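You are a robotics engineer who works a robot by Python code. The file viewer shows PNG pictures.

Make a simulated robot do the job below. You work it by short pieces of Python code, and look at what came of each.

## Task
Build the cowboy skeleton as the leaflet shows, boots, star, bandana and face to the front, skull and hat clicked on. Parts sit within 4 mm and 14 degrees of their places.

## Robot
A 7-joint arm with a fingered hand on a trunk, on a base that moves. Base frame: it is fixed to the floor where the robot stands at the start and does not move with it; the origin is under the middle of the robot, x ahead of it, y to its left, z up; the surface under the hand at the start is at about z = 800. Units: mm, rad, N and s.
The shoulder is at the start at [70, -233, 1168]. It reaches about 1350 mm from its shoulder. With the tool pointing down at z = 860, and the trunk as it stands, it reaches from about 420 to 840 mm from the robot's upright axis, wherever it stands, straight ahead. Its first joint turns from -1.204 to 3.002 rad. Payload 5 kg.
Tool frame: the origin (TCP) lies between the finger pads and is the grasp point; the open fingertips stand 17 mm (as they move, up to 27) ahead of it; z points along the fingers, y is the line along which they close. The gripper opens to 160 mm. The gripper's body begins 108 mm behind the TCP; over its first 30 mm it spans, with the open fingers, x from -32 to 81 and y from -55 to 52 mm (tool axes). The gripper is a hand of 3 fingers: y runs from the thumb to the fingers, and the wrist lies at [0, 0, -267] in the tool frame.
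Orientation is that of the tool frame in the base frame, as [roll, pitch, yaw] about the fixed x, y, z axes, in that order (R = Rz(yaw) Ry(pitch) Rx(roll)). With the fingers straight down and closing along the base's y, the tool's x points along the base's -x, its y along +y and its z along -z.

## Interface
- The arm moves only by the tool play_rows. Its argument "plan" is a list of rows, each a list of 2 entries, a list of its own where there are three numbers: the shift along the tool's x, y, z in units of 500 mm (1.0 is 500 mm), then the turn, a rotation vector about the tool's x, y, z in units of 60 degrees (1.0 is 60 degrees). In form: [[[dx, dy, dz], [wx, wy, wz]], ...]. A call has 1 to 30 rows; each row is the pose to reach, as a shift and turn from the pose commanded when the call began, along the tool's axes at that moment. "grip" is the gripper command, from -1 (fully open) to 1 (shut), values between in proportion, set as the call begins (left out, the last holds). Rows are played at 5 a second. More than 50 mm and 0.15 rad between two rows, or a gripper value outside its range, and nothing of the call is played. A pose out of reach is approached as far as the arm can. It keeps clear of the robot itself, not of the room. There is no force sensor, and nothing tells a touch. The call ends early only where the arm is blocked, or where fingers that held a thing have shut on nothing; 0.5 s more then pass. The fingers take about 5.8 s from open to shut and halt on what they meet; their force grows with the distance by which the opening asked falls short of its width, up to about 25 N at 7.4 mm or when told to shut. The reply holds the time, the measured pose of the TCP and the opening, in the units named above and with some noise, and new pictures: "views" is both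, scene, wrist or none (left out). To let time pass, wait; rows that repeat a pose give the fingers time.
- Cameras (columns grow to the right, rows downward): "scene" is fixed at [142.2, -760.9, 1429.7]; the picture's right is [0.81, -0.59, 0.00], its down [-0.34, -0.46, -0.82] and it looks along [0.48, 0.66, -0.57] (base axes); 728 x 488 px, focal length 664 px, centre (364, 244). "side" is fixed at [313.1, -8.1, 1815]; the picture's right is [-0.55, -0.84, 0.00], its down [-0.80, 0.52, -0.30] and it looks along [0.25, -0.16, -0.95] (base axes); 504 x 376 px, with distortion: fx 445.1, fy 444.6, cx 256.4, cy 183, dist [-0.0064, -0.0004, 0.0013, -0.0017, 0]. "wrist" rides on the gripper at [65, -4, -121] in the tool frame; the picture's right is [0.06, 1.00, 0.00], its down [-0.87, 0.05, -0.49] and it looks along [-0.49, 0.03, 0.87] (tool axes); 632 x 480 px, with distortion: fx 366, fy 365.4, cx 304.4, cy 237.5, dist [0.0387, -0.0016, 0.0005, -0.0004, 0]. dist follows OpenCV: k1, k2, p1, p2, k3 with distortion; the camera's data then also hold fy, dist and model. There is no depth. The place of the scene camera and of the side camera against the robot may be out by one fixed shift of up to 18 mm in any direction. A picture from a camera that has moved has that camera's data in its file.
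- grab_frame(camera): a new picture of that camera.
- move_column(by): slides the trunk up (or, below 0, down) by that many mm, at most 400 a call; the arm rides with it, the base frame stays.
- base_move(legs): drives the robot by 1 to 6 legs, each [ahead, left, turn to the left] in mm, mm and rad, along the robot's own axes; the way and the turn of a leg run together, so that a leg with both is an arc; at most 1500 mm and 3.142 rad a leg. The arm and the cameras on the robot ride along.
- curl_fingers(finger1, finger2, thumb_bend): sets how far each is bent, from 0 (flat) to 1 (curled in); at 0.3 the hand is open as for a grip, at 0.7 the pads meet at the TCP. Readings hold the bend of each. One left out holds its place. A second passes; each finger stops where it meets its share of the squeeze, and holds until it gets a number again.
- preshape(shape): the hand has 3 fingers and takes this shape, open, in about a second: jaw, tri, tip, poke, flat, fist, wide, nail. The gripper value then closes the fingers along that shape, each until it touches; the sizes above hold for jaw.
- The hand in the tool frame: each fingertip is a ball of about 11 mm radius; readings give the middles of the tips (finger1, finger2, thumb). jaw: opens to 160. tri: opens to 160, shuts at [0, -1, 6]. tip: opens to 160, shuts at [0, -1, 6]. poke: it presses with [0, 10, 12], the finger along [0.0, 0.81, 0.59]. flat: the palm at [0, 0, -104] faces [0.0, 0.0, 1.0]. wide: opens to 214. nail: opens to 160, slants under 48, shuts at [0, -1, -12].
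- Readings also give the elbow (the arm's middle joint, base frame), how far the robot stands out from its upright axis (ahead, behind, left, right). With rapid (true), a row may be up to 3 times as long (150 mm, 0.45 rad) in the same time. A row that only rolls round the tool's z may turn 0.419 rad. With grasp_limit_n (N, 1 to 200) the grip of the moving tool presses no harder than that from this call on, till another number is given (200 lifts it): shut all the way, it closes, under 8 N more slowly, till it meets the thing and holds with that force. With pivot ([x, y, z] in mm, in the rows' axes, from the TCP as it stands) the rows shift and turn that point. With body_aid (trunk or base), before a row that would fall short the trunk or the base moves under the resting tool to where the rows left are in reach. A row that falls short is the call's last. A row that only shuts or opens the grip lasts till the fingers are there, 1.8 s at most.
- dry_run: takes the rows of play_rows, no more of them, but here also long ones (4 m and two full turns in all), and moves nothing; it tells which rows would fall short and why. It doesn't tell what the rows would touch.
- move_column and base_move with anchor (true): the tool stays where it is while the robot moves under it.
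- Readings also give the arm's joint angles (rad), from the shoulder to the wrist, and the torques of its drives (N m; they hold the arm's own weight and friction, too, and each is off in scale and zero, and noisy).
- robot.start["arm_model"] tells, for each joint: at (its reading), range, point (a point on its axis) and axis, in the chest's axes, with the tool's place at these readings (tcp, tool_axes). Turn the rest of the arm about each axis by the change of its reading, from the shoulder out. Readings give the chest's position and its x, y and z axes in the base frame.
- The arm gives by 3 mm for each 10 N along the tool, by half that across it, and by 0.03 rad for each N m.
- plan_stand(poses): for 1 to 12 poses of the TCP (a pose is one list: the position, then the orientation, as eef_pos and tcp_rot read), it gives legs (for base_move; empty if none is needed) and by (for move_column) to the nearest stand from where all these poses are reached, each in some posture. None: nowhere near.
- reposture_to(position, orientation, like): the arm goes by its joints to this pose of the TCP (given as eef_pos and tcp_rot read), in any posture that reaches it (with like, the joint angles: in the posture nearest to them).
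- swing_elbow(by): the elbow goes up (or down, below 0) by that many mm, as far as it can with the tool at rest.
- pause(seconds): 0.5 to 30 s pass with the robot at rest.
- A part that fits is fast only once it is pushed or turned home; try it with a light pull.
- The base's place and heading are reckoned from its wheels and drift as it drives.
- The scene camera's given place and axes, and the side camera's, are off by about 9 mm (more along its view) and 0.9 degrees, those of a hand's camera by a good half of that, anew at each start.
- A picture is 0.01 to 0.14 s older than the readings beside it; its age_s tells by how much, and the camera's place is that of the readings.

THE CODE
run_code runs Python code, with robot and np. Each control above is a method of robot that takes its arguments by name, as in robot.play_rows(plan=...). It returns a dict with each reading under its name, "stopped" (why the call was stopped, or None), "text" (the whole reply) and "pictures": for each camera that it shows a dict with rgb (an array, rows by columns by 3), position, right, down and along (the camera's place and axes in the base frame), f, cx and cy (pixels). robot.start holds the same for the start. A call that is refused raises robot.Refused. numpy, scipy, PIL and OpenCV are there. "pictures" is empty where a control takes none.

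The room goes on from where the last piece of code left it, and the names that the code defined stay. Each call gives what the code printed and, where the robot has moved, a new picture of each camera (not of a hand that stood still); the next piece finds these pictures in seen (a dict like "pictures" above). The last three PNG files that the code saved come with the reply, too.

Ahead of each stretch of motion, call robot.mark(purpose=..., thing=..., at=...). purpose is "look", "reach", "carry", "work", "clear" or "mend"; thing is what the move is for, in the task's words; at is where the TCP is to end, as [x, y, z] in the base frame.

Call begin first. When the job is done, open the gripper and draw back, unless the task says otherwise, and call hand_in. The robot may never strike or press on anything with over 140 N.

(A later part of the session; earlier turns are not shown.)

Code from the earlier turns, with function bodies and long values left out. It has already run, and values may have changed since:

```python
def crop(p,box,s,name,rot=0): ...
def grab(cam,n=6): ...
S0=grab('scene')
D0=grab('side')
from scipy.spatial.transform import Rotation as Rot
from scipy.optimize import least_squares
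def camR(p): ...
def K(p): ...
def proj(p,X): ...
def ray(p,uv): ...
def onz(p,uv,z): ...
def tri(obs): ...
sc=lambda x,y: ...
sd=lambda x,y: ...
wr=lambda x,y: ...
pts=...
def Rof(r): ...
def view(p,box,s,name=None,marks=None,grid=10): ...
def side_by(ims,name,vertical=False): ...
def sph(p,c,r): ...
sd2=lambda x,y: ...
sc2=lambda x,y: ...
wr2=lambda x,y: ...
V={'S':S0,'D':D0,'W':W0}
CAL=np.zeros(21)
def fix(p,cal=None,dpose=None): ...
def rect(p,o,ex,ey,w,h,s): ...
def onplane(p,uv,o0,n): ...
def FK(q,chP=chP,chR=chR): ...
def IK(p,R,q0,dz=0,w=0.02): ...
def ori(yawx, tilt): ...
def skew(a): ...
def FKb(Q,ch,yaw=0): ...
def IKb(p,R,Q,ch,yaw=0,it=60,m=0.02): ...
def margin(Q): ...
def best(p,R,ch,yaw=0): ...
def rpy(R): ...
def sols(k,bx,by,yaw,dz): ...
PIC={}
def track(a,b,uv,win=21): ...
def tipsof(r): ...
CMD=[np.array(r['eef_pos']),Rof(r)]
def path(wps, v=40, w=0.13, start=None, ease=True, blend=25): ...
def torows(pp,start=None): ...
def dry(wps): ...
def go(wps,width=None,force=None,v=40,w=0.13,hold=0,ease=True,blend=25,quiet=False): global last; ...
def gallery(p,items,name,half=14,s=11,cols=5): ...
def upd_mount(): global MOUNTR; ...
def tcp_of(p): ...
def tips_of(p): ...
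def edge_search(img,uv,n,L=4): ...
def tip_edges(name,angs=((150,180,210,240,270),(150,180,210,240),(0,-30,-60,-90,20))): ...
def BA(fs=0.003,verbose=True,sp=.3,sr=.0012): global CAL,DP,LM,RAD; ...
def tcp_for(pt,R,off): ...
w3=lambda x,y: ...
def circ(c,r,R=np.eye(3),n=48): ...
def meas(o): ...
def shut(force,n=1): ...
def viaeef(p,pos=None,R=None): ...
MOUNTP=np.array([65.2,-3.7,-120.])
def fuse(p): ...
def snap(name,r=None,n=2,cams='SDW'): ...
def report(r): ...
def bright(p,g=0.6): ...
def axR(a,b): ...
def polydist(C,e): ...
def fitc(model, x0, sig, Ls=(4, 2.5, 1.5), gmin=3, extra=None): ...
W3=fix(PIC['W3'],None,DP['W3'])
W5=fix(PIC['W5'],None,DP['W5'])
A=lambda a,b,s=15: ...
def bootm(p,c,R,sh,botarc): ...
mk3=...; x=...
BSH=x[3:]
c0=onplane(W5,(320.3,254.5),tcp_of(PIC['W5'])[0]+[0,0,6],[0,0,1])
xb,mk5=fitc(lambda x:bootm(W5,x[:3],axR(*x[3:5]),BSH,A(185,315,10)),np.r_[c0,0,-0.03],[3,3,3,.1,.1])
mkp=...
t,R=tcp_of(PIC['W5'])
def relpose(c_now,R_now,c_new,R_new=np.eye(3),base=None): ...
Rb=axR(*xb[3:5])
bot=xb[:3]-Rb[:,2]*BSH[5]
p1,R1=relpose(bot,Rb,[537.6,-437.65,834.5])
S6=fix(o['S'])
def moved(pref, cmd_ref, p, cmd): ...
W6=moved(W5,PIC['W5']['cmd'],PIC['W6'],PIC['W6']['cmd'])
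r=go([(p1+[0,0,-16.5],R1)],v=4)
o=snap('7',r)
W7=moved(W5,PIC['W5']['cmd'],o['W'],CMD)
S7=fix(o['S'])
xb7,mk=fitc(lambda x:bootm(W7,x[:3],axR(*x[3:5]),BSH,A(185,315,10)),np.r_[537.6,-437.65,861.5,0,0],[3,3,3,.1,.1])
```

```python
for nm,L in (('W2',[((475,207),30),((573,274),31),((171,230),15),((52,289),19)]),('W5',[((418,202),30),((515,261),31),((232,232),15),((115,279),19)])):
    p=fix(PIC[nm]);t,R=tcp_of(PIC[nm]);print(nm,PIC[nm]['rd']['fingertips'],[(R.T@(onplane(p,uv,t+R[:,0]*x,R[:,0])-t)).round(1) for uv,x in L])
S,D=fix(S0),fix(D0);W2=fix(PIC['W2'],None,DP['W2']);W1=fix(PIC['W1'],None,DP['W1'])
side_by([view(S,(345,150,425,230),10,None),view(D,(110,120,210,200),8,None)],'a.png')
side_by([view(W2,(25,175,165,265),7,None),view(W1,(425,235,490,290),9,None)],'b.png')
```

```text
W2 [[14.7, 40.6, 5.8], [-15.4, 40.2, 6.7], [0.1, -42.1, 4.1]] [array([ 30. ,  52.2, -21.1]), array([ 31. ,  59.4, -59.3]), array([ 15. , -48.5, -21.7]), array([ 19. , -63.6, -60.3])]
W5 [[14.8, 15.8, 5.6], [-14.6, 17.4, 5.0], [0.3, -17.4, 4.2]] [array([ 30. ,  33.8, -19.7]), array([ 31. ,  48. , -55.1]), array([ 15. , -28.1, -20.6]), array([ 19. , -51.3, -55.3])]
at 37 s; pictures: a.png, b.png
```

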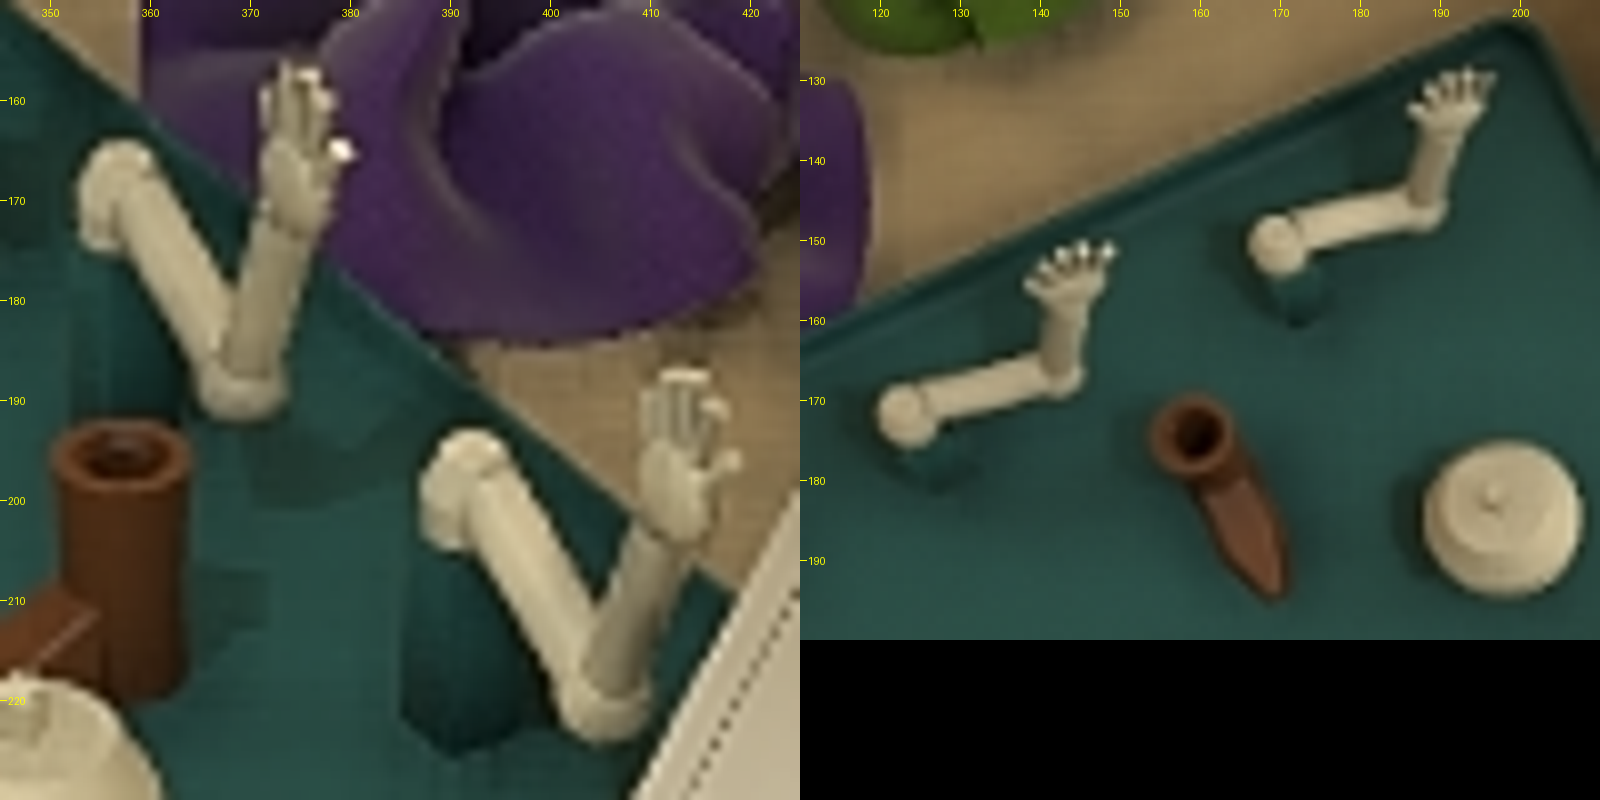

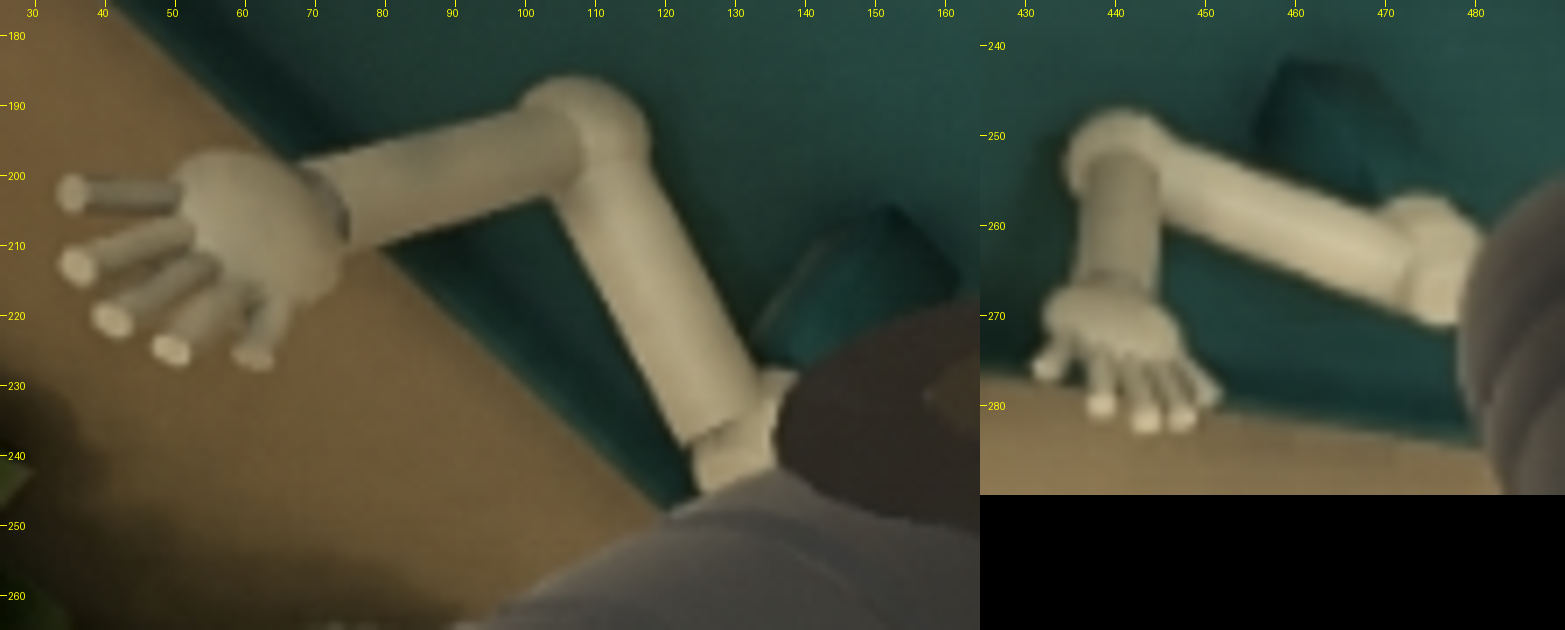

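```python
ARM={}
ARM['sh1']=tri([(S,(357,168.2)),(D,(123.5,171.6))])[0];ARM['sh2']=tri([(S,(391.7,197)),(D,(169.7,150.4))])[0]
ARM['el1']=tri([(S,(369.2,187.7)),(D,(142.5,166.2))])[0];ARM['el2']=tri([(S,(405.4,219.8)),(D,(187.6,145.4)),(W2,(107.8,194.8)),(W1,(441,252.8))])[0]
ARM['ha1']=tri([(S,(374.6,168.3)),(D,(143.6,156))])[0];ARM['ha2']=tri([(S,(412.6,199.2)),(D,(190.6,134.3)),(W2,(62,207.5)),(W1,(439.7,271.3))])[0]
ARM['ft1']=tri([(S,(375.7,157.3)),(D,(145.4,151.2))])[0];ARM['ft2']=tri([(S,(414.7,187.6)),(D,(193.3,129.2)),(W2,(41,220.6))])[0]
ARM['fo1']=tri([(S,(379.2,165)),(D,(148.7,151.4))])[0];ARM['fo2']=tri([(S,(418,196)),(W2,(35.3,202.5)),(W1,(432.3,275.8))])[0]
print(ARM)
def hand_spheres(w):
    a=(w-14)/46.;L=lambda p,q:np.array(p)*(1-a)+np.array(q)*a
    out=[]
    def cap(p,q,r1,r2,n=5):
        for t in np.linspace(0,1,n): out.append(np.r_[p*(1-t)+q*t,r1*(1-t)+r2*t])
    for x in (15,-15):
        tip,dip,pip=np.r_[x,L([17.5,5.6],[40.4,6.3])],np.r_[x,L([37,-12.5],[56.1,-13.9])],np.r_[x,L([51.6,-50.4],[63.5,-54.8])]
        cap(tip,dip,10.7,11.5);out.append(np.r_[dip,13.5]);cap(dip,pip,12,13);out.append(np.r_[pip,15]);cap(pip,np.array([x,35,-118]),14,15,7)
    tip,dip,pip=np.r_[0,L([-18.5,4.2],[-42.1,4.1])],np.r_[0,L([-29.5,-16.7],[-49.8,-17.9])],np.r_[0,L([-54,-51],[-66.6,-56.2])]
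    cap(tip,dip,12.1,12.5);out.append(np.r_[dip,14]);cap(dip,pip,13,14);out.append(np.r_[pip,17]);cap(pip,np.array([0,-33,-118]),15,16,7)
    for x in (-17,0,17):
        for y in (-39,-20,0,20,39):
            for z in (-123,-137,-150): out.append([x,y,z,18])
    for z in (-185,-205,-225): out.append([0,0,z,34])
    out.append([0,0,-267,48])
    for x,z in ((68,-135),(74,-150),(74,-163),(55,-152),(42,-152)): out.append([x,-4,z,14])
    return np.array(out,float)
def clear(p,R,w,caps,detail=False):
    H=hand_spheres(w) if np.isscalar(w) else w;X=p+H[:,:3]@R.T;best_=(1e9,None,None)
    for j,(a,b,rr) in enumerate(caps):
        a=np.array(a,float);d=np.array(b,float)-a;t=np.clip((X-a)@d/(d@d+1e-9),0,1)
        c=np.linalg.norm(X-a-t[:,None]*d,axis=1)-rr-H[:,3];i=c.argmin()
        if c[i]<best_[0]: best_=(round(float(c[i]),1),j,H[i])
    return best_ if detail else best_[0]
def armcaps(i):
    g=lambda k:ARM[k+str(i)]
    return [(g('sh'),g('el'),6),(g('el'),g('el'),8),(g('el'),g('ha'),5),(g('ha'),g('ft'),5),(g('ha'),g('fo'),3),(g('ha'),g('ha')+[1,9,15],4),(g('sh'),g('sh')-[0,0,50],9)]
RODXY=np.array([539.8,-411.3])
rodcaps=[(np.r_[RODXY,820],np.r_[RODXY,924],6.2),(np.r_[RODXY,924],np.r_[RODXY,1063],5)]
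skullcap=[([654,-55,835],[654,-55,836],22)]
bootRcap=[([537.6,-437.6,825],[537.6,-437.6,858],12)]
def ori3(yawx,tilt,roll): return ori(yawx,tilt)@Rot.from_euler('x',roll,degrees=True).as_matrix()
b2=np.r_[LM['boot2'][:2],836];out=[]
Ho=hand_spheres(26);Hc=hand_spheres(14)
for yx in range(0,360,5):
  for tl in range(-32,33,4):
    for ro in range(-24,25,4):
        R=ori3(yx,tl,ro);p=tcp_for(b2,R,[0,3.5,5])
        c1=min(clear(p,R,Ho,armcaps(1)+armcaps(2)+skullcap),99)
        if c1<0: continue
        R2=ori3(yx+2,tl,ro);c2=clear(tcp_for([542,-386,853],R2,[0,3.5,5]),R2,Hc,rodcaps+bootRcap)
        if c2>0: out.append((min(c1,c2),yx,tl,ro,c1,c2))
out.sort(key=lambda a:-(min(a[0],5)-0.1*np.hypot(a[2],a[3])))
for a in out[:30]: print(a)
```

```text
{'sh1': array([764.23,  72.51, 854.59]), 'sh2': array([753.33, -40.8 , 854.89]), 'el1': array([760.84,  30.98, 835.73]), 'el2': array([750.34, -82.57, 834.19]), 'ha1': array([760.48,  15.71, 881.36]), 'ha2': array([749.46, -99.13, 881.52]), 'ft1': array([755.65,   6.53, 907.9 ]), 'ft2': array([ 745.85, -105.27,  907.15]), 'fo1': array([758.07,   0.64, 895.  ]), 'fo2': array([ 746.85, -113.69,  895.84])}
(6.9, 240, 12, -12, 6.9, 7.2)
(7.0, 245, 12, -12, 10.4, 7.0)
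(5.3, 250, 12, -12, 10.1, 5.3)
(4.7, 250, 12, -8, 6.9, 4.7)
(6.0, 240, 12, -16, 6.0, 6.7)
(6.9, 240, 16, -12, 7.7, 6.9)
(6.9, 245, 12, -16, 9.5, 6.9)
(7.1, 245, 16, -12, 11.3, 7.1)
(5.2, 250, 12, -16, 11.9, 5.2)
(5.5, 250, 16, -12, 9.1, 5.5)
(6.4, 240, 16, -16, 6.6, 6.4)
(7.1, 245, 16, -16, 10.2, 7.1)
(5.5, 250, 16, -16, 11.3, 5.5)
(5.0, 235, 20, -12, 5.1, 5.0)
(5.1, 240, 12, -20, 5.1, 6.3)
(6.7, 240, 20, -12, 8.5, 6.7)
(6.7, 245, 12, -20, 8.8, 6.7)
(7.3, 245, 20, -12, 11.8, 7.3)
(5.1, 250, 12, -20, 12.5, 5.1)
(5.7, 250, 20, -12, 8.1, 5.7)
(5.2, 240, 24, -8, 10.8, 5.2)
(7.2, 245, 24, -8, 8.0, 7.2)
(5.6, 240, 16, -20, 5.6, 5.9)
(6.1, 240, 20, -16, 7.3, 6.1)
(7.0, 245, 16, -20, 9.3, 7.0)
(7.3, 245, 20, -16, 10.9, 7.3)
(5.4, 250, 16, -20, 13.0, 5.4)
(5.7, 250, 20, -16, 10.7, 5.7)
(6.5, 240, 24, -12, 9.3, 6.5)
(6.5, 245, 12, -24, 8.0, 6.5)
at 37 s; pictures: none, as the robot has not moved
```

```python
def pathclear(wps,w,caps,start=None):
    H=hand_spheres(w);return min([clear(p,R,H,caps,True)+(p,) for p,R in path(wps,v=4,w=0.02,start=start,ease=False,blend=0)],key=lambda a:a[0])
Rg=ori3(245,14,-12);pg=tcp_for(b2,Rg,[0,3.3,5])
w1=[(CMD[0]+[0,-6,38],CMD[1],14),([490,-475,925],CMD[1],35),([425,-440,935],CMD[1])]
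w2=[([425,-310,945],ori3(270,-4,-3)),(pg-Rg[:,2]*110,Rg),(pg-Rg[:,2]*50,Rg,25)]
print(pathclear([a[:2] for a in w1+w2]+[(pg,Rg)],34,rodcaps+armcaps(1)+armcaps(2)+skullcap))
dry(w1+w2)
```

```text
(-8.2, 6, array([  0.  , -28.76,   4.16,  12.1 ]), array([741.09,  14.71, 900.74]))
every row is in reach
fingertips at the last pose, as now bent (base frame): [[717.0, 6.0, 890.0], [727.0, 34.0, 882.0], [751.0, 5.0, 881.0]]
at 37 s; pictures: scene, wrist, side
```

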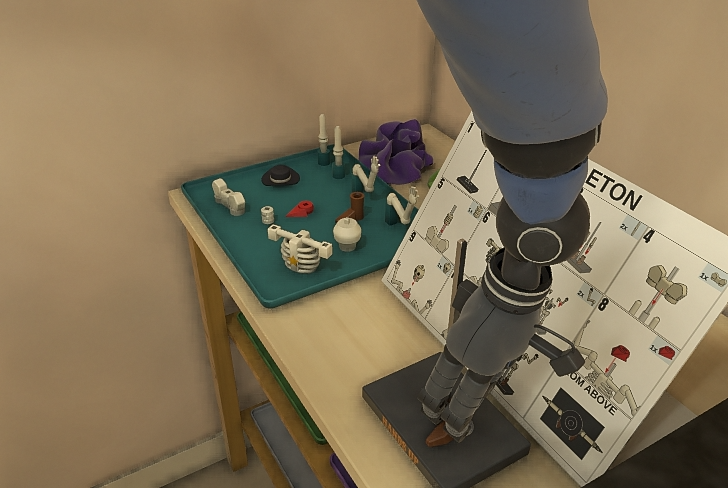

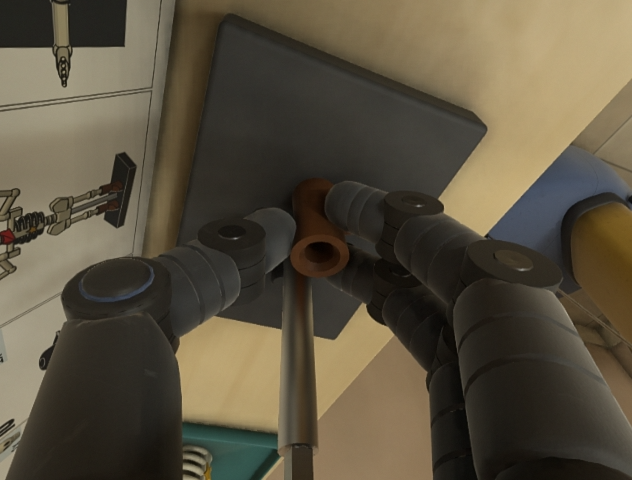

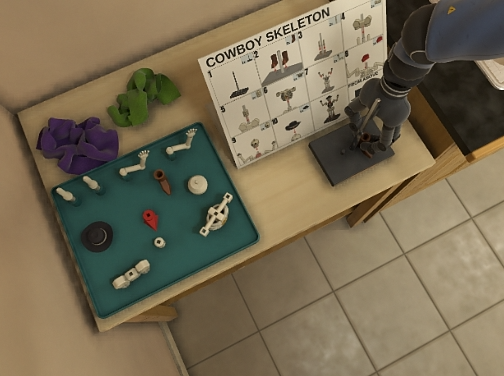

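```python
b2[2]=834;pg=tcp_for(b2,Rg,[0,3.3,5])
w2=[([425,-310,945],ori3(270,-4,-3)),(pg+[-50,-25,95],Rg),(pg+[-12,-3,45],Rg,25)]
print(pathclear([a[:2] for a in w1+w2]+[(pg+[-2,0,22],Rg),(pg,Rg)],32,armcaps(1)+armcaps(2)+skullcap))
print(pathclear([a[:2] for a in w1+w2],32,rodcaps))
print(pathclear([(pg+[-2,0,22],Rg),(pg,Rg)],32,[(b2-[0,0,20],b2+[0,0,8],12)],start=w2[-1][:2]))
```

```text
(-3.5, 4, array([  0.  , -42.82, -26.14,  13.25]), array([713.59,   4.5 , 876.34]))
(7.9, 1, array([ -17.,    0., -123.,   18.]), array([ 539.4 , -437.66,  859.15]))
(3.9, 0, array([15.  , 26.46,  5.87, 10.7 ]), array([722.66,   6.62, 838.08]))
at 37 s; pictures: none, as the robot has not moved
```

```python
obst=armcaps(1)+armcaps(2)+skullcap
for h in (0,10,20,30,45,60):
    print(h,[clear(tcp_for(b2+[0,0,h],ori3(yx,14,-12),[0,3.3,5]),ori3(yx,14,-12),30,obst) for yx in range(215,251,5)])
def gp(h,yx,d=(0,0)):
    R=ori3(yx,14,-12);return (tcp_for(b2+[d[0],d[1],h],R,[0,3.3,5]),R)
w2=[([425,-310,945],ori3(265,-4,-3)),gp(95,225,(-50,-25)),gp(48,225,(-8,-2))+(25,)]
print(pathclear([a[:2] for a in w1+w2]+[gp(28,228),gp(12,236),gp(0,243)],30,obst+rodcaps))
```

```text
0 [-13.3, -9.5, -5.6, -1.4, 3.0, 6.6, 10.3, 11.0]
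10 [-8.7, -6.4, -3.2, -0.1, 3.2, 6.7, 10.4, 7.8]
20 [-2.8, -1.7, 0.2, 2.8, 5.7, 8.6, 6.9, 4.6]
30 [4.4, 5.2, 6.5, 8.0, 5.3, 2.7, 0.6, -1.2]
45 [12.7, 9.3, 5.9, 2.4, -1.1, -4.5, -7.8, -10.7]
60 [13.7, 10.6, 7.4, 4.3, 1.1, -2.0, -5.0, -7.8]
(3.6, 13, array([  0.  , -36.56, -17.12,  14.  ]), array([722.4 ,   5.81, 854.34]))
at 37 s; pictures: none, as the robot has not moved
```

```python
def opento(wd): return go([(CMD[0],CMD[1])],width=wd)
robot.mark(purpose='clear',thing='boot',at=[425,-440,935])
r=opento(31)
w2=[([425,-310,945],ori3(265,-4,-3)),gp(95,220,(-50,-25)),gp(48,220,(-8,-2))+(25,)]
r=go(w1,v=45)
robot.mark(purpose='reach',thing='second boot',at=pg.tolist())
r=go(w2,v=46)
o=snap('8',r)
W8=fix(o['W']);S8=fix(o['S']);D8=fix(o['D'])
xb,mk=fitc(lambda x:bootm(W8,x[:3],np.eye(3),BSH,[])[:3],LM['boot2'],[3,3,.5],Ls=(6,3,1.5))
F=np.array([np.cos(np.radians(175.1)),np.sin(np.radians(175.1)),0]);Lf=np.array([F[1],-F[0],0])
c=np.r_[LM['pegR'][:2],820.6]
m2=lambda p:[proj(p,circ(c,11.4)),proj(p,circ(c+[0,0,43.1],11.9)),proj(p,c+F*43+[0,0,3])]
side_by([view(W8,(200,40,440,300),3.5,None,mk(W8),grid=20),view(bright(S8),(415,385,485,455),9,None,m2(S8))],'a.png')
```

```text
t 37.9 pos [540.2, -437.4, 855.8] err [ 0.8  -0.36  0.6 ] mrad [0. 2. 4.] w 32.0 stopped None
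   q [0.457, 1.731, -1.401, 1.534, -0.581, 0.34, -1.101] elbow [279.7, -543.6, 1548.1] tq [7.62, 50.47, 9.41, -1.38, 0.55, 0.04, -0.51] trunk 53.0
t 40.1 pos [426.3, -439.3, 936.1] err [1.3 0.7 1.1] mrad [-4. -1.  5.] w 32.5 stopped None
   q [0.513, 1.962, -1.522, 1.866, -0.497, 0.251, -1.045] elbow [212.7, -568.5, 1649.7] tq [-0.43, 45.03, 8.15, -0.06, 0.65, -0.06, -0.58] trunk 53.0
t 44.3 pos [715.8, 2.6, 886.3] err [ 1.92 -0.29  0.22] mrad [-1.  3.  3.] w 32.5 stopped None
   q [1.401, 0.887, -1.981, 0.841, -1.326, 0.485, 0.031] elbow [465.4, -169.6, 1420.3] tq [49.6, 8.1, 10.0, -1.53, -0.37, 0.02, -0.45] trunk 53.0
tips [[14.7, 26.1, 5.5], [-15.0, 24.6, 6.3], [-0.1, -27.0, 4.9]] cam tcp err [4.16 1.07 0.56] [-0.71  1.48  3.5 ]
fit [718.261, 7.741, 847.602] 
 sd [0.061, 0.183, 0.503] n 48 rms px 0.85
at 44 s; pictures: scene, wrist, side, a.png
```

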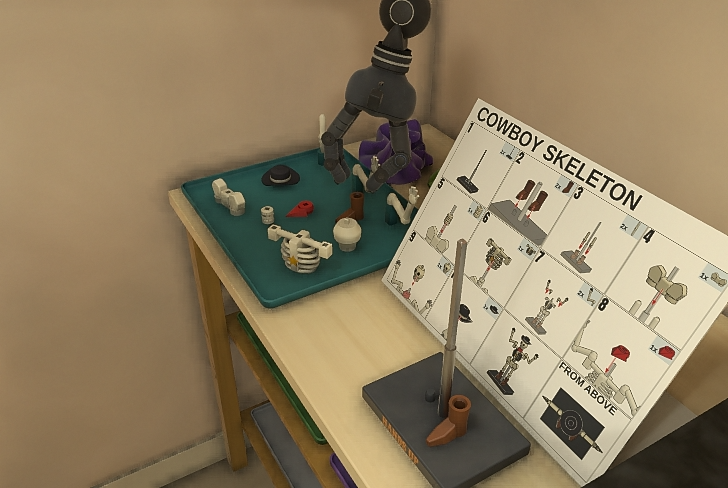

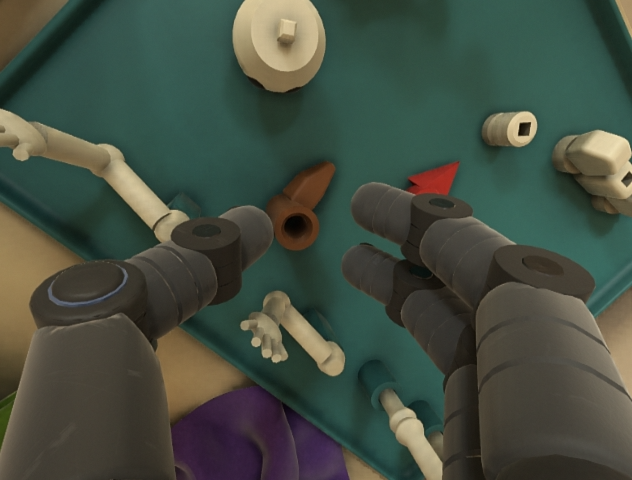

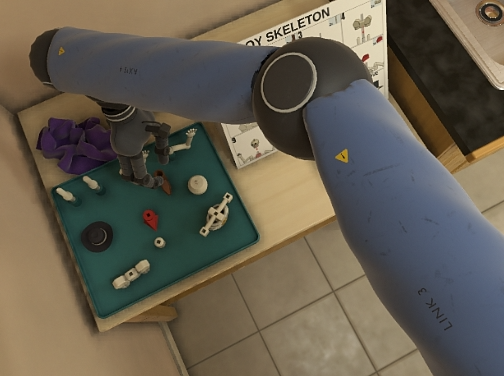

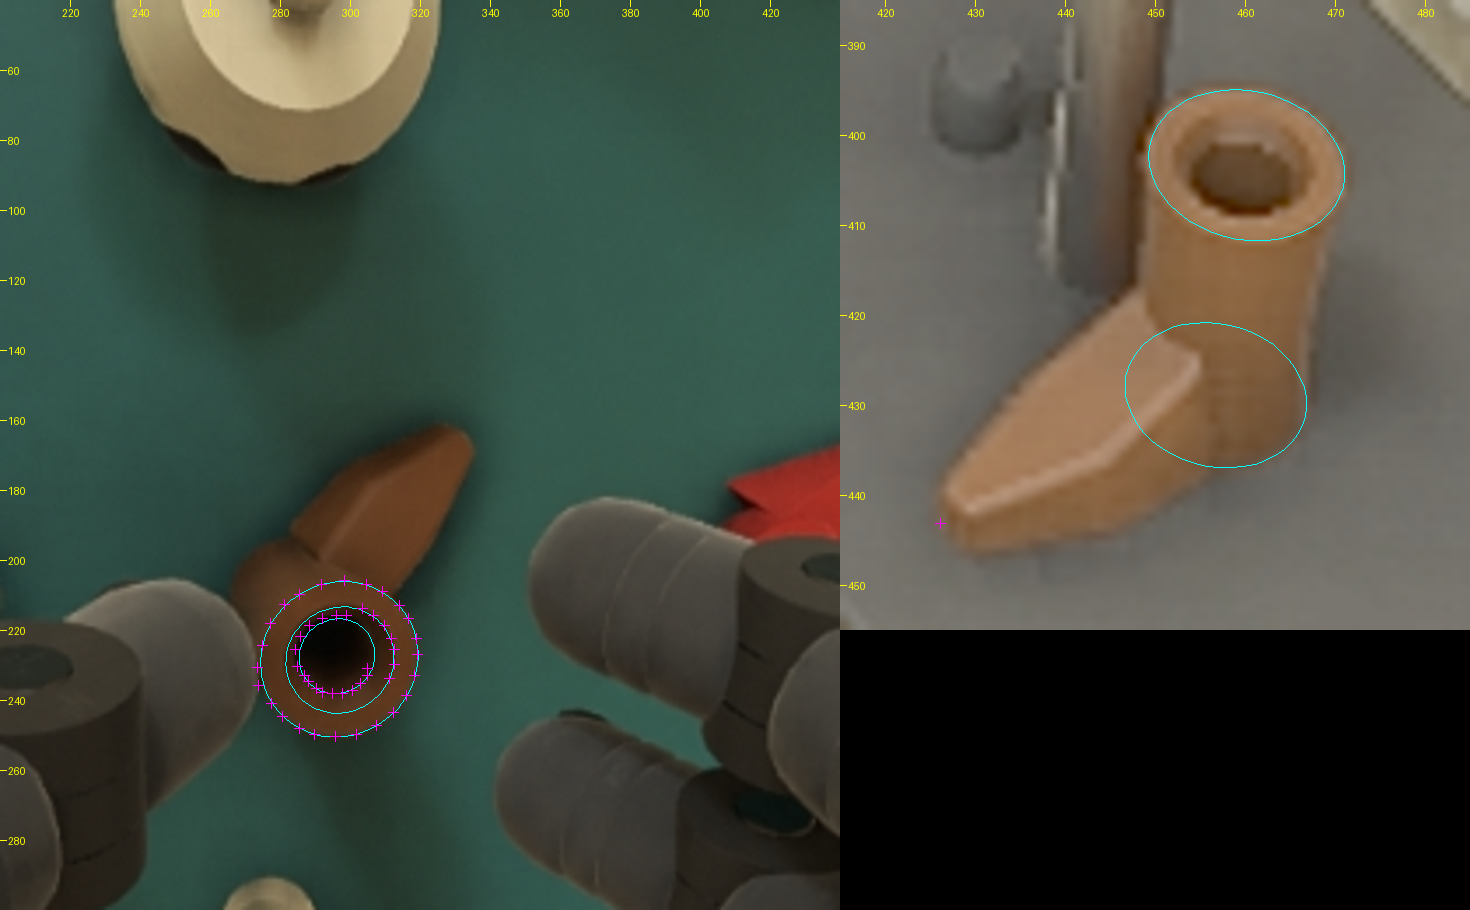

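```python
def tcp_loc(q):
    c=CAL[14:21];R=camR(q)@Rot.from_rotvec(c[3:6]).as_matrix().T;pos=q['position']-R@c[:3];Rt=R@MOUNTR.T
    return pos-Rt@MOUNTP,Rt
def aim(q,p,R,*rest):
    t,Rt=tcp_loc(q);cm=q['cmd'];return (np.array(p,float)+cm[0]-t,cm[1]@Rt.T@R)+tuple(rest)
gallery(PIC['W8'],{k:proj(W8,LM[k]) for k in ('skull','spine','boot2')},'a.png',half=20,s=11)
for z in (804,806.5): 
    t_=onz(W8,(331.7,164.3),z);print('toe',t_,np.degrees(np.arctan2(*(t_-xb)[1::-1])))
```

```text
toe [676.22  12.15 804.  ] 174.0092878733493
toe [676.53  11.45 806.5 ] 174.92406863500327
at 44 s; pictures: a.png
```

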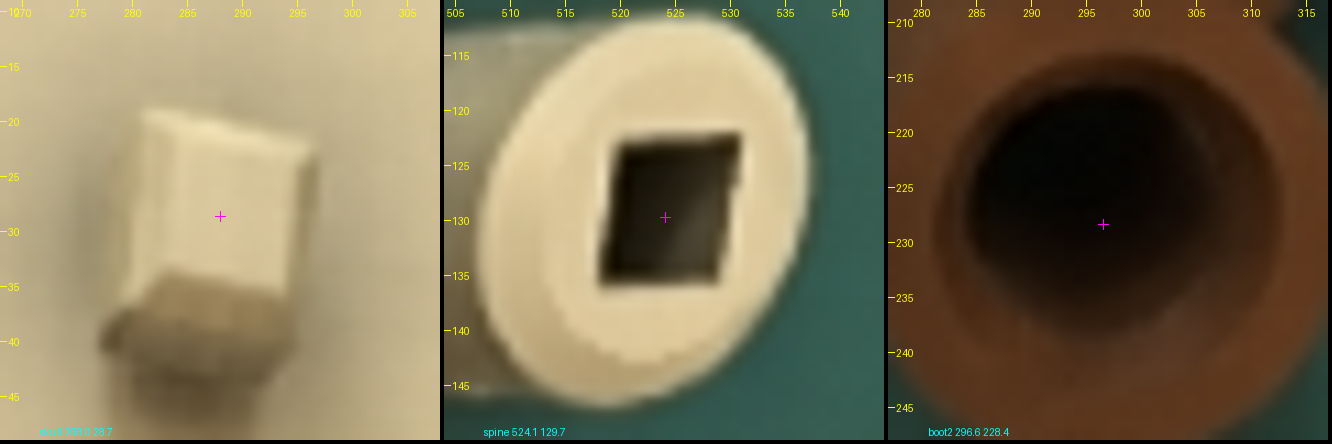

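```python
V['W8']=PIC['W8'];pts['skull']['W8']=(288.9,28.2);pts['spine']['W8']=(524.4,129.3);pts['boot2']['W8']=(296.6,228.1)
b2=np.array([718.3,7.7,834])
r=go([aim(W8,*gp(30,230)),aim(W8,*gp(20,240)),aim(W8,*gp(8,245)),aim(W8,*gp(0,245))],v=10,w=0.1)
r=shut(10)
o=snap('9',r)
W9=moved(W8,W8['cmd'],o['W'],CMD)
view(bright(W9),(230,160,400,300),6,'a.png',[proj(W9,circ([718.3,7.7,847.2],11.95))])
```

```text
t 46.2 pos [721.1, 9.1, 837.2] err [ 1.54  2.67 -0.49] mrad [-2.  3.  5.] w 32.5 stopped None
   q [1.4, 0.749, -2.213, 0.745, -1.239, 0.562, -0.325] elbow [461.9, -97.4, 1401.8] tq [53.42, 8.24, 6.72, -4.65, -0.61, -0.16, -0.5] trunk 53.0
t 47.9 pos [721.1, 9.3, 837.3] err [ 1.54  2.87 -0.39] mrad [-1.  0.  4.] w 14.0 stopped None
   q [1.401, 0.75, -2.211, 0.749, -1.237, 0.56, -0.323] elbow [466.1, -100.7, 1403.5] tq [53.12, 7.92, 6.97, -3.91, -0.67, -0.18, -0.53] trunk 53.0
tips [[15.1, 20.0, 5.6], [-14.8, 16.2, 6.4], [-0.4, -18.4, 4.9]] cam tcp err [2.22 1.57 0.85] [-1.19 -0.54  2.97]
at 48 s; pictures: scene, wrist, side, a.png
```

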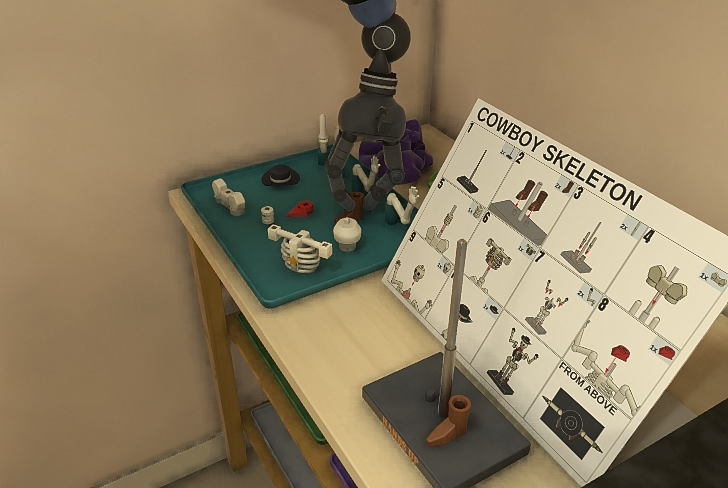

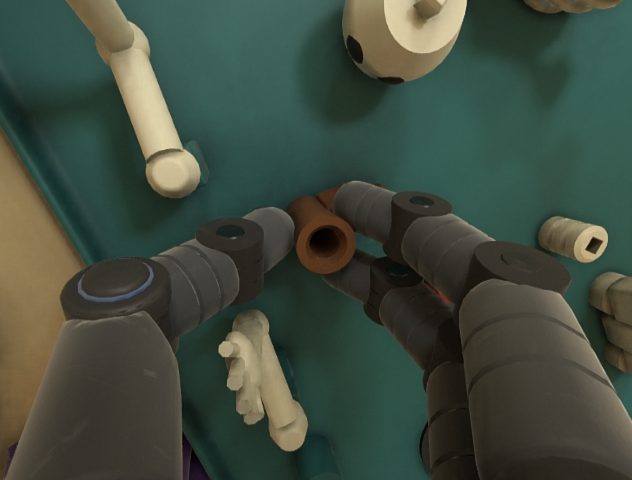

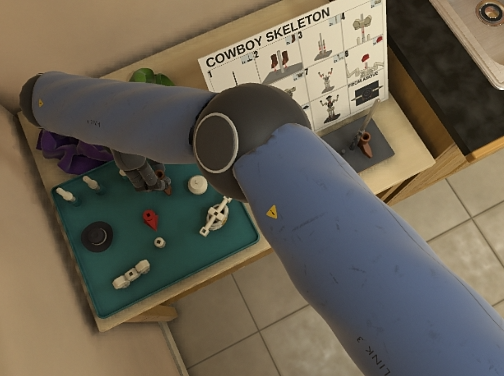

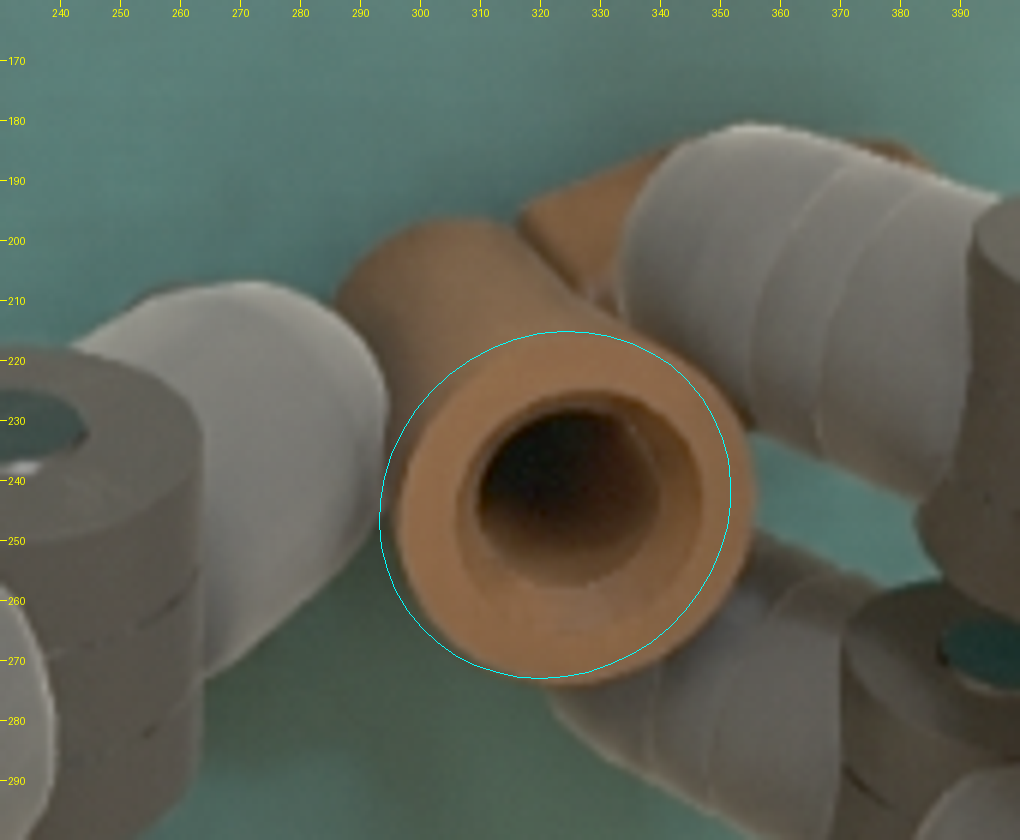

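```python
c0=onz(W9,(326.5,245),847.2)
xb,mk=fitc(lambda x:bootm(W9,x[:3],axR(*x[3:5]),BSH,A(215,305,10)),np.r_[c0,0,0],[3,3,3,.1,.1])
lfn=np.cross(LM['lfTL']-LM['lfBL'],[-0.095,-0.995,0]);lfn/=np.linalg.norm(lfn);lfn*=-np.sign(lfn[0])
def leafclear(p,R,w):
    H=hand_spheres(w);X=p+H[:,:3]@R.T;m=(X[:,1]-H[:,3]<-150)&(X[:,2]-H[:,3]<1070)
    return ((X-LM['lfBL'])@lfn-H[:,3])[m].min() if m.any() else 999
def leafpath(wps,w): return min(leafclear(p,R,w) for p,R in path([a[:2] for a in wps],v=15,w=0.06,ease=False))
Rb=axR(*xb[3:5]);bot=xb[:3]-Rb[:,2]*BSH[5]
p1,R1=relpose(bot,Rb,[542.1,-386,860])
print('final clearance',clear(p1+[2,1,-39.5],R1,14,rodcaps+bootRcap,True))
wps=[aim(W8,*gp(8,245),10),aim(W8,*gp(20,240,(-3,0)),12),aim(W8,*gp(34,235,(-12,-2)),16),aim(W8,*gp(95,235,(-60,-15))),([560,-300,930],R1),(p1+[0,14,8],R1,30),(p1,R1,15)]
print(pathclear([a[:2] for a in wps],15,obst+rodcaps),leafpath(wps,15));dry(wps+[(p1-[0,0,40],R1)])
```

```text
fit [717.307, 7.919, 849.222, -0.0, 0.027] 
 sd [0.056, 0.136, 0.31, 0.002, 0.004] n 58 rms px 0.56
final clearance (7.2, 1, array([  68.,   -4., -135.,   14.]))
(-2.9, 16, array([  68.,   -4., -135.,   14.]), array([ 545.38, -370.04,  901.05])) 34.87942529729061
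every row is in reach
fingertips at the last pose, as now bent (base frame): [[522.0, -393.0, 853.0], [537.0, -368.0, 846.0], [561.0, -397.0, 844.0]]
at 48 s; pictures: scene, wrist, side
```

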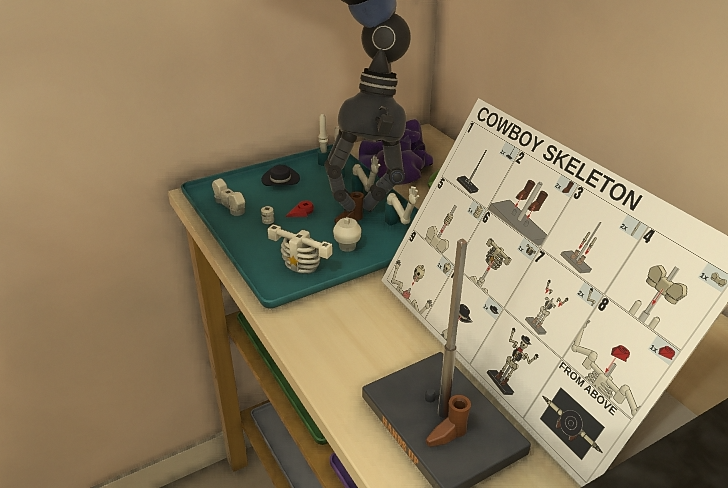

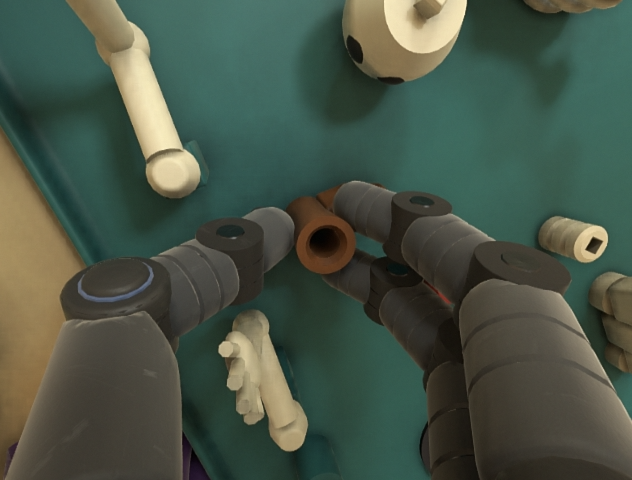

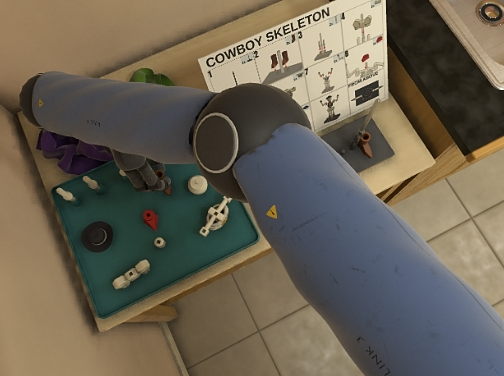

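```python
def boxlines(p,t,R,lo,hi):
    out=[]
    for ax in range(3):
        o_=[i for i in range(3) if i!=ax]
        for a in (0,1):
            for b in (0,1):
                q=np.zeros((2,3));q[:,ax]=lo[ax],hi[ax];q[:,o_[0]]=(lo,hi)[a][o_[0]];q[:,o_[1]]=(lo,hi)[b][o_[1]]
                out.append(proj(p,t+q@R.T))
    return out
ims=[]
for nm,box,s in (('S2',(245,40,295,100),9),('D2',(215,165,270,205),9),('S7',(525,315,595,385),7)):
    p=fix(PIC[nm]);t,R=tcp_of(PIC['W'+nm[1:]]);H=hand_spheres(14)[-5:]
    ims.append(view(bright(p),box,s,None,[sph(p,t+R@h[:3],h[3]) for h in H]))
side_by(ims,'a.png')
```

```text
at 48 s; pictures: a.png
```

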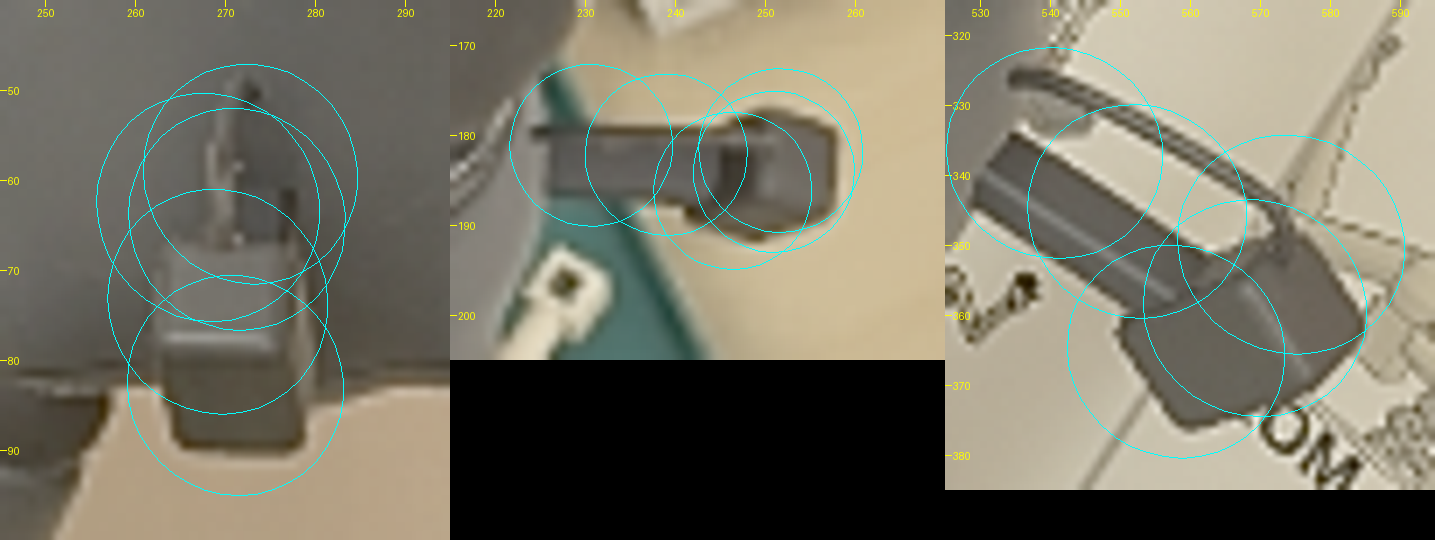

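```python
wps=wps[:4]+[([530,-295,925],R1),(p1+[-6,14,8],R1,30),(p1+[-1,1,0],R1,15)]
c_=pathclear([a[:2] for a in wps],15,obst+rodcaps);print(c_,leafpath(wps,15))
if c_[0]>4:
    robot.mark(purpose='carry',thing='second boot',at=(p1-[0,0,40]).tolist())
    r=go(wps,v=46)
    o=snap('10',r)
    W10=fix(o['W']);S10=fix(o['S'])
    side_by([view(bright(W10),(200,60,400,300),4.5,None,[proj(W10,LM[k]) for k in('pegL','collar')]+[proj(W10,circ(np.r_[LM['pegR'][:2],863.7],11.95))]),view(bright(S10),(390,340,460,440),10,None)],'a.png')
```

```text
(-10.8, 16, array([  68.,   -4., -135.,   14.]), array([ 537.84, -366.05,  902.03])) 45.718520457706965
at 48 s; pictures: none, as the robot has not moved
```

```python
wps=wps[:4]+[([565,-295,925],R1),(p1+[13,16,8],R1,30),(p1+[5,1,0],R1,15)]
c_=pathclear([a[:2] for a in wps],15,obst+rodcaps);print(c_,leafpath(wps,15),pathclear([a[:2] for a in wps],15,rodcaps))
if c_[0]>4:
    robot.mark(purpose='carry',thing='second boot',at=(p1-[0,0,40]).tolist())
    r=go(wps,v=46)
    o=snap('10',r)
    W10=fix(o['W']);S10=fix(o['S'])
    side_by([view(bright(W10),(200,60,400,300),4.5,None,[proj(W10,LM[k]) for k in('pegL','collar')]+[proj(W10,circ(np.r_[LM['pegR'][:2],863.7],11.95))]),view(bright(S10),(390,340,460,440),10,None)],'a.png')
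```

```text
(1.6, 4, array([  0.  , -42.11, -33.92,  13.5 ]), array([713.1 ,   5.19, 862.86])) 32.74254757236777 (6.6, 0, array([15.  , 18.  ,  5.62, 10.7 ]), array([ 549.66, -386.49,  891.63]))
at 48 s; pictures: none, as the robot has not moved
```

```python
wps=[aim(W8,*gp(8,245),10),aim(W8,*gp(20,239,(-4,0)),12),aim(W8,*gp(32,229,(-14,-1)),16),aim(W8,*gp(50,226,(-32,-2)),25),aim(W8,*gp(95,230,(-65,-15)))]+wps[4:]
c_=pathclear([a[:2] for a in wps],15,obst+rodcaps);print(c_,leafpath(wps,15))
if c_[0]>4:
    robot.mark(purpose='carry',thing='second boot',at=(p1-[0,0,40]).tolist())
    r=go(wps,v=46)
    o=snap('10',r)
    W10=fix(o['W']);S10=fix(o['S'])
    side_by([view(bright(W10),(200,60,400,300),4.5,None,[proj(W10,LM[k]) for k in('pegL','collar')]+[proj(W10,circ(np.r_[LM['pegR'][:2],863.7],11.95))]),view(bright(S10),(390,340,460,440),10,None)],'a.png')
```

```text
(3.4, 4, array([  0.  , -42.11, -33.92,  13.5 ]), array([714.59,   5.84, 858.69])) 36.5635737719896
at 48 s; pictures: none, as the robot has not moved
```

```python
for d in ((0,0),(-6,-6)):
  for h in (0,10,20,30,45,60):
    print(d,h,[clear(*gp(h,yx,d),15,obst) for yx in range(215,251,5)])
lift=[gp(6,243)+(8,),gp(16,237,(-5,-5))+(12,),gp(32,232,(-14,-13))+(18,),gp(55,232,(-30,-22))+(28,),gp(95,235,(-65,-45))]
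print(pathclear([a[:2] for a in lift],15,obst,start=gp(0,245)))
```

```text
(0, 0) 0 [-10.8, -7.5, -3.5, 0.8, 5.2, 9.0, 9.1, 7.7]
(0, 0) 10 [-3.7, -1.9, 0.6, 3.6, 7.0, 10.2, 8.1, 4.5]
(0, 0) 20 [3.1, 4.3, 5.7, 7.6, 6.5, 4.3, 2.4, 0.5]
(0, 0) 30 [9.5, 10.2, 7.4, 4.3, 1.3, -1.3, -3.6, -5.8]
(0, 0) 45 [9.5, 6.4, 3.2, -0.1, -3.3, -6.4, -9.5, -12.1]
(0, 0) 60 [11.2, 8.2, 5.2, 2.1, -1.1, -4.2, -7.4, -10.6]
(-6, -6) 0 [-13.2, -12.7, -10.1, -6.4, -2.3, 2.1, 5.8, 4.2]
(-6, -6) 10 [-4.9, -4.9, -3.7, -1.7, 1.1, 4.3, 7.3, 5.4]
(-6, -6) 20 [2.2, 2.2, 3.0, 4.1, 5.7, 7.0, 3.9, 1.2]
(-6, -6) 30 [8.9, 8.8, 9.2, 10.1, 7.1, 3.2, -0.6, -4.1]
(-6, -6) 45 [17.9, 14.7, 11.5, 8.3, 5.0, 1.8, -1.9, -5.5]
(-6, -6) 60 [19.4, 16.3, 13.1, 9.9, 6.7, 3.5, 0.2, -3.0]
(5.5, 13, array([  0.  , -29.94, -16.73,  14.  ]), array([715.66,  -0.39, 857.18]))
at 48 s; pictures: none, as the robot has not moved
```

```python
lift=[gp(7,242)+(8,),gp(18,234,(-3,-2))+(12,),gp(32,230,(-10,-8))+(18,),gp(55,230,(-28,-20))+(28,),gp(95,235,(-65,-45))]
print(pathclear([a[:2] for a in lift],15,obst,start=gp(0,245)))
wps=[aim(W8,*a) for a in lift]+wps[5:]
robot.mark(purpose='carry',thing='second boot',at=(p1-[0,0,40]).tolist())
r=go(wps,v=46)
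o=snap('10',r)
W10=fix(o['W']);S10=fix(o['S'])
side_by([view(bright(W10),(200,60,400,300),4.5,None,[proj(W10,LM[k]) for k in('pegL','collar')]+[proj(W10,circ(np.r_[LM['pegR'][:2],863.7],11.95))]),view(bright(S10),(390,340,460,440),10,None)],'a.png')
```

```text
(7.2, 13, array([  0.  , -29.94, -16.73,  14.  ]), array([718.83,   3.56, 857.09]))
t 52.0 pos [550.7, -387.5, 892.6] err [ 1.04 -1.01  0.97] mrad [-1.  2.  6.] w 13.3 stopped None
   q [1.501, 1.559, -2.089, 1.459, -1.272, 0.115, -0.463] elbow [319.7, -504.6, 1478.1] tq [15.56, 3.98, 12.88, 1.06, -0.71, -0.18, -0.5] trunk 53.0
tips [[14.7, 18.0, 6.2], [-14.9, 14.8, 5.5], [-0.6, -17.2, 4.2]] cam tcp err [ 1.74 -1.5  -0.49] [-2.91  0.12  4.71]
at 52 s; pictures: scene, wrist, side, a.png
```

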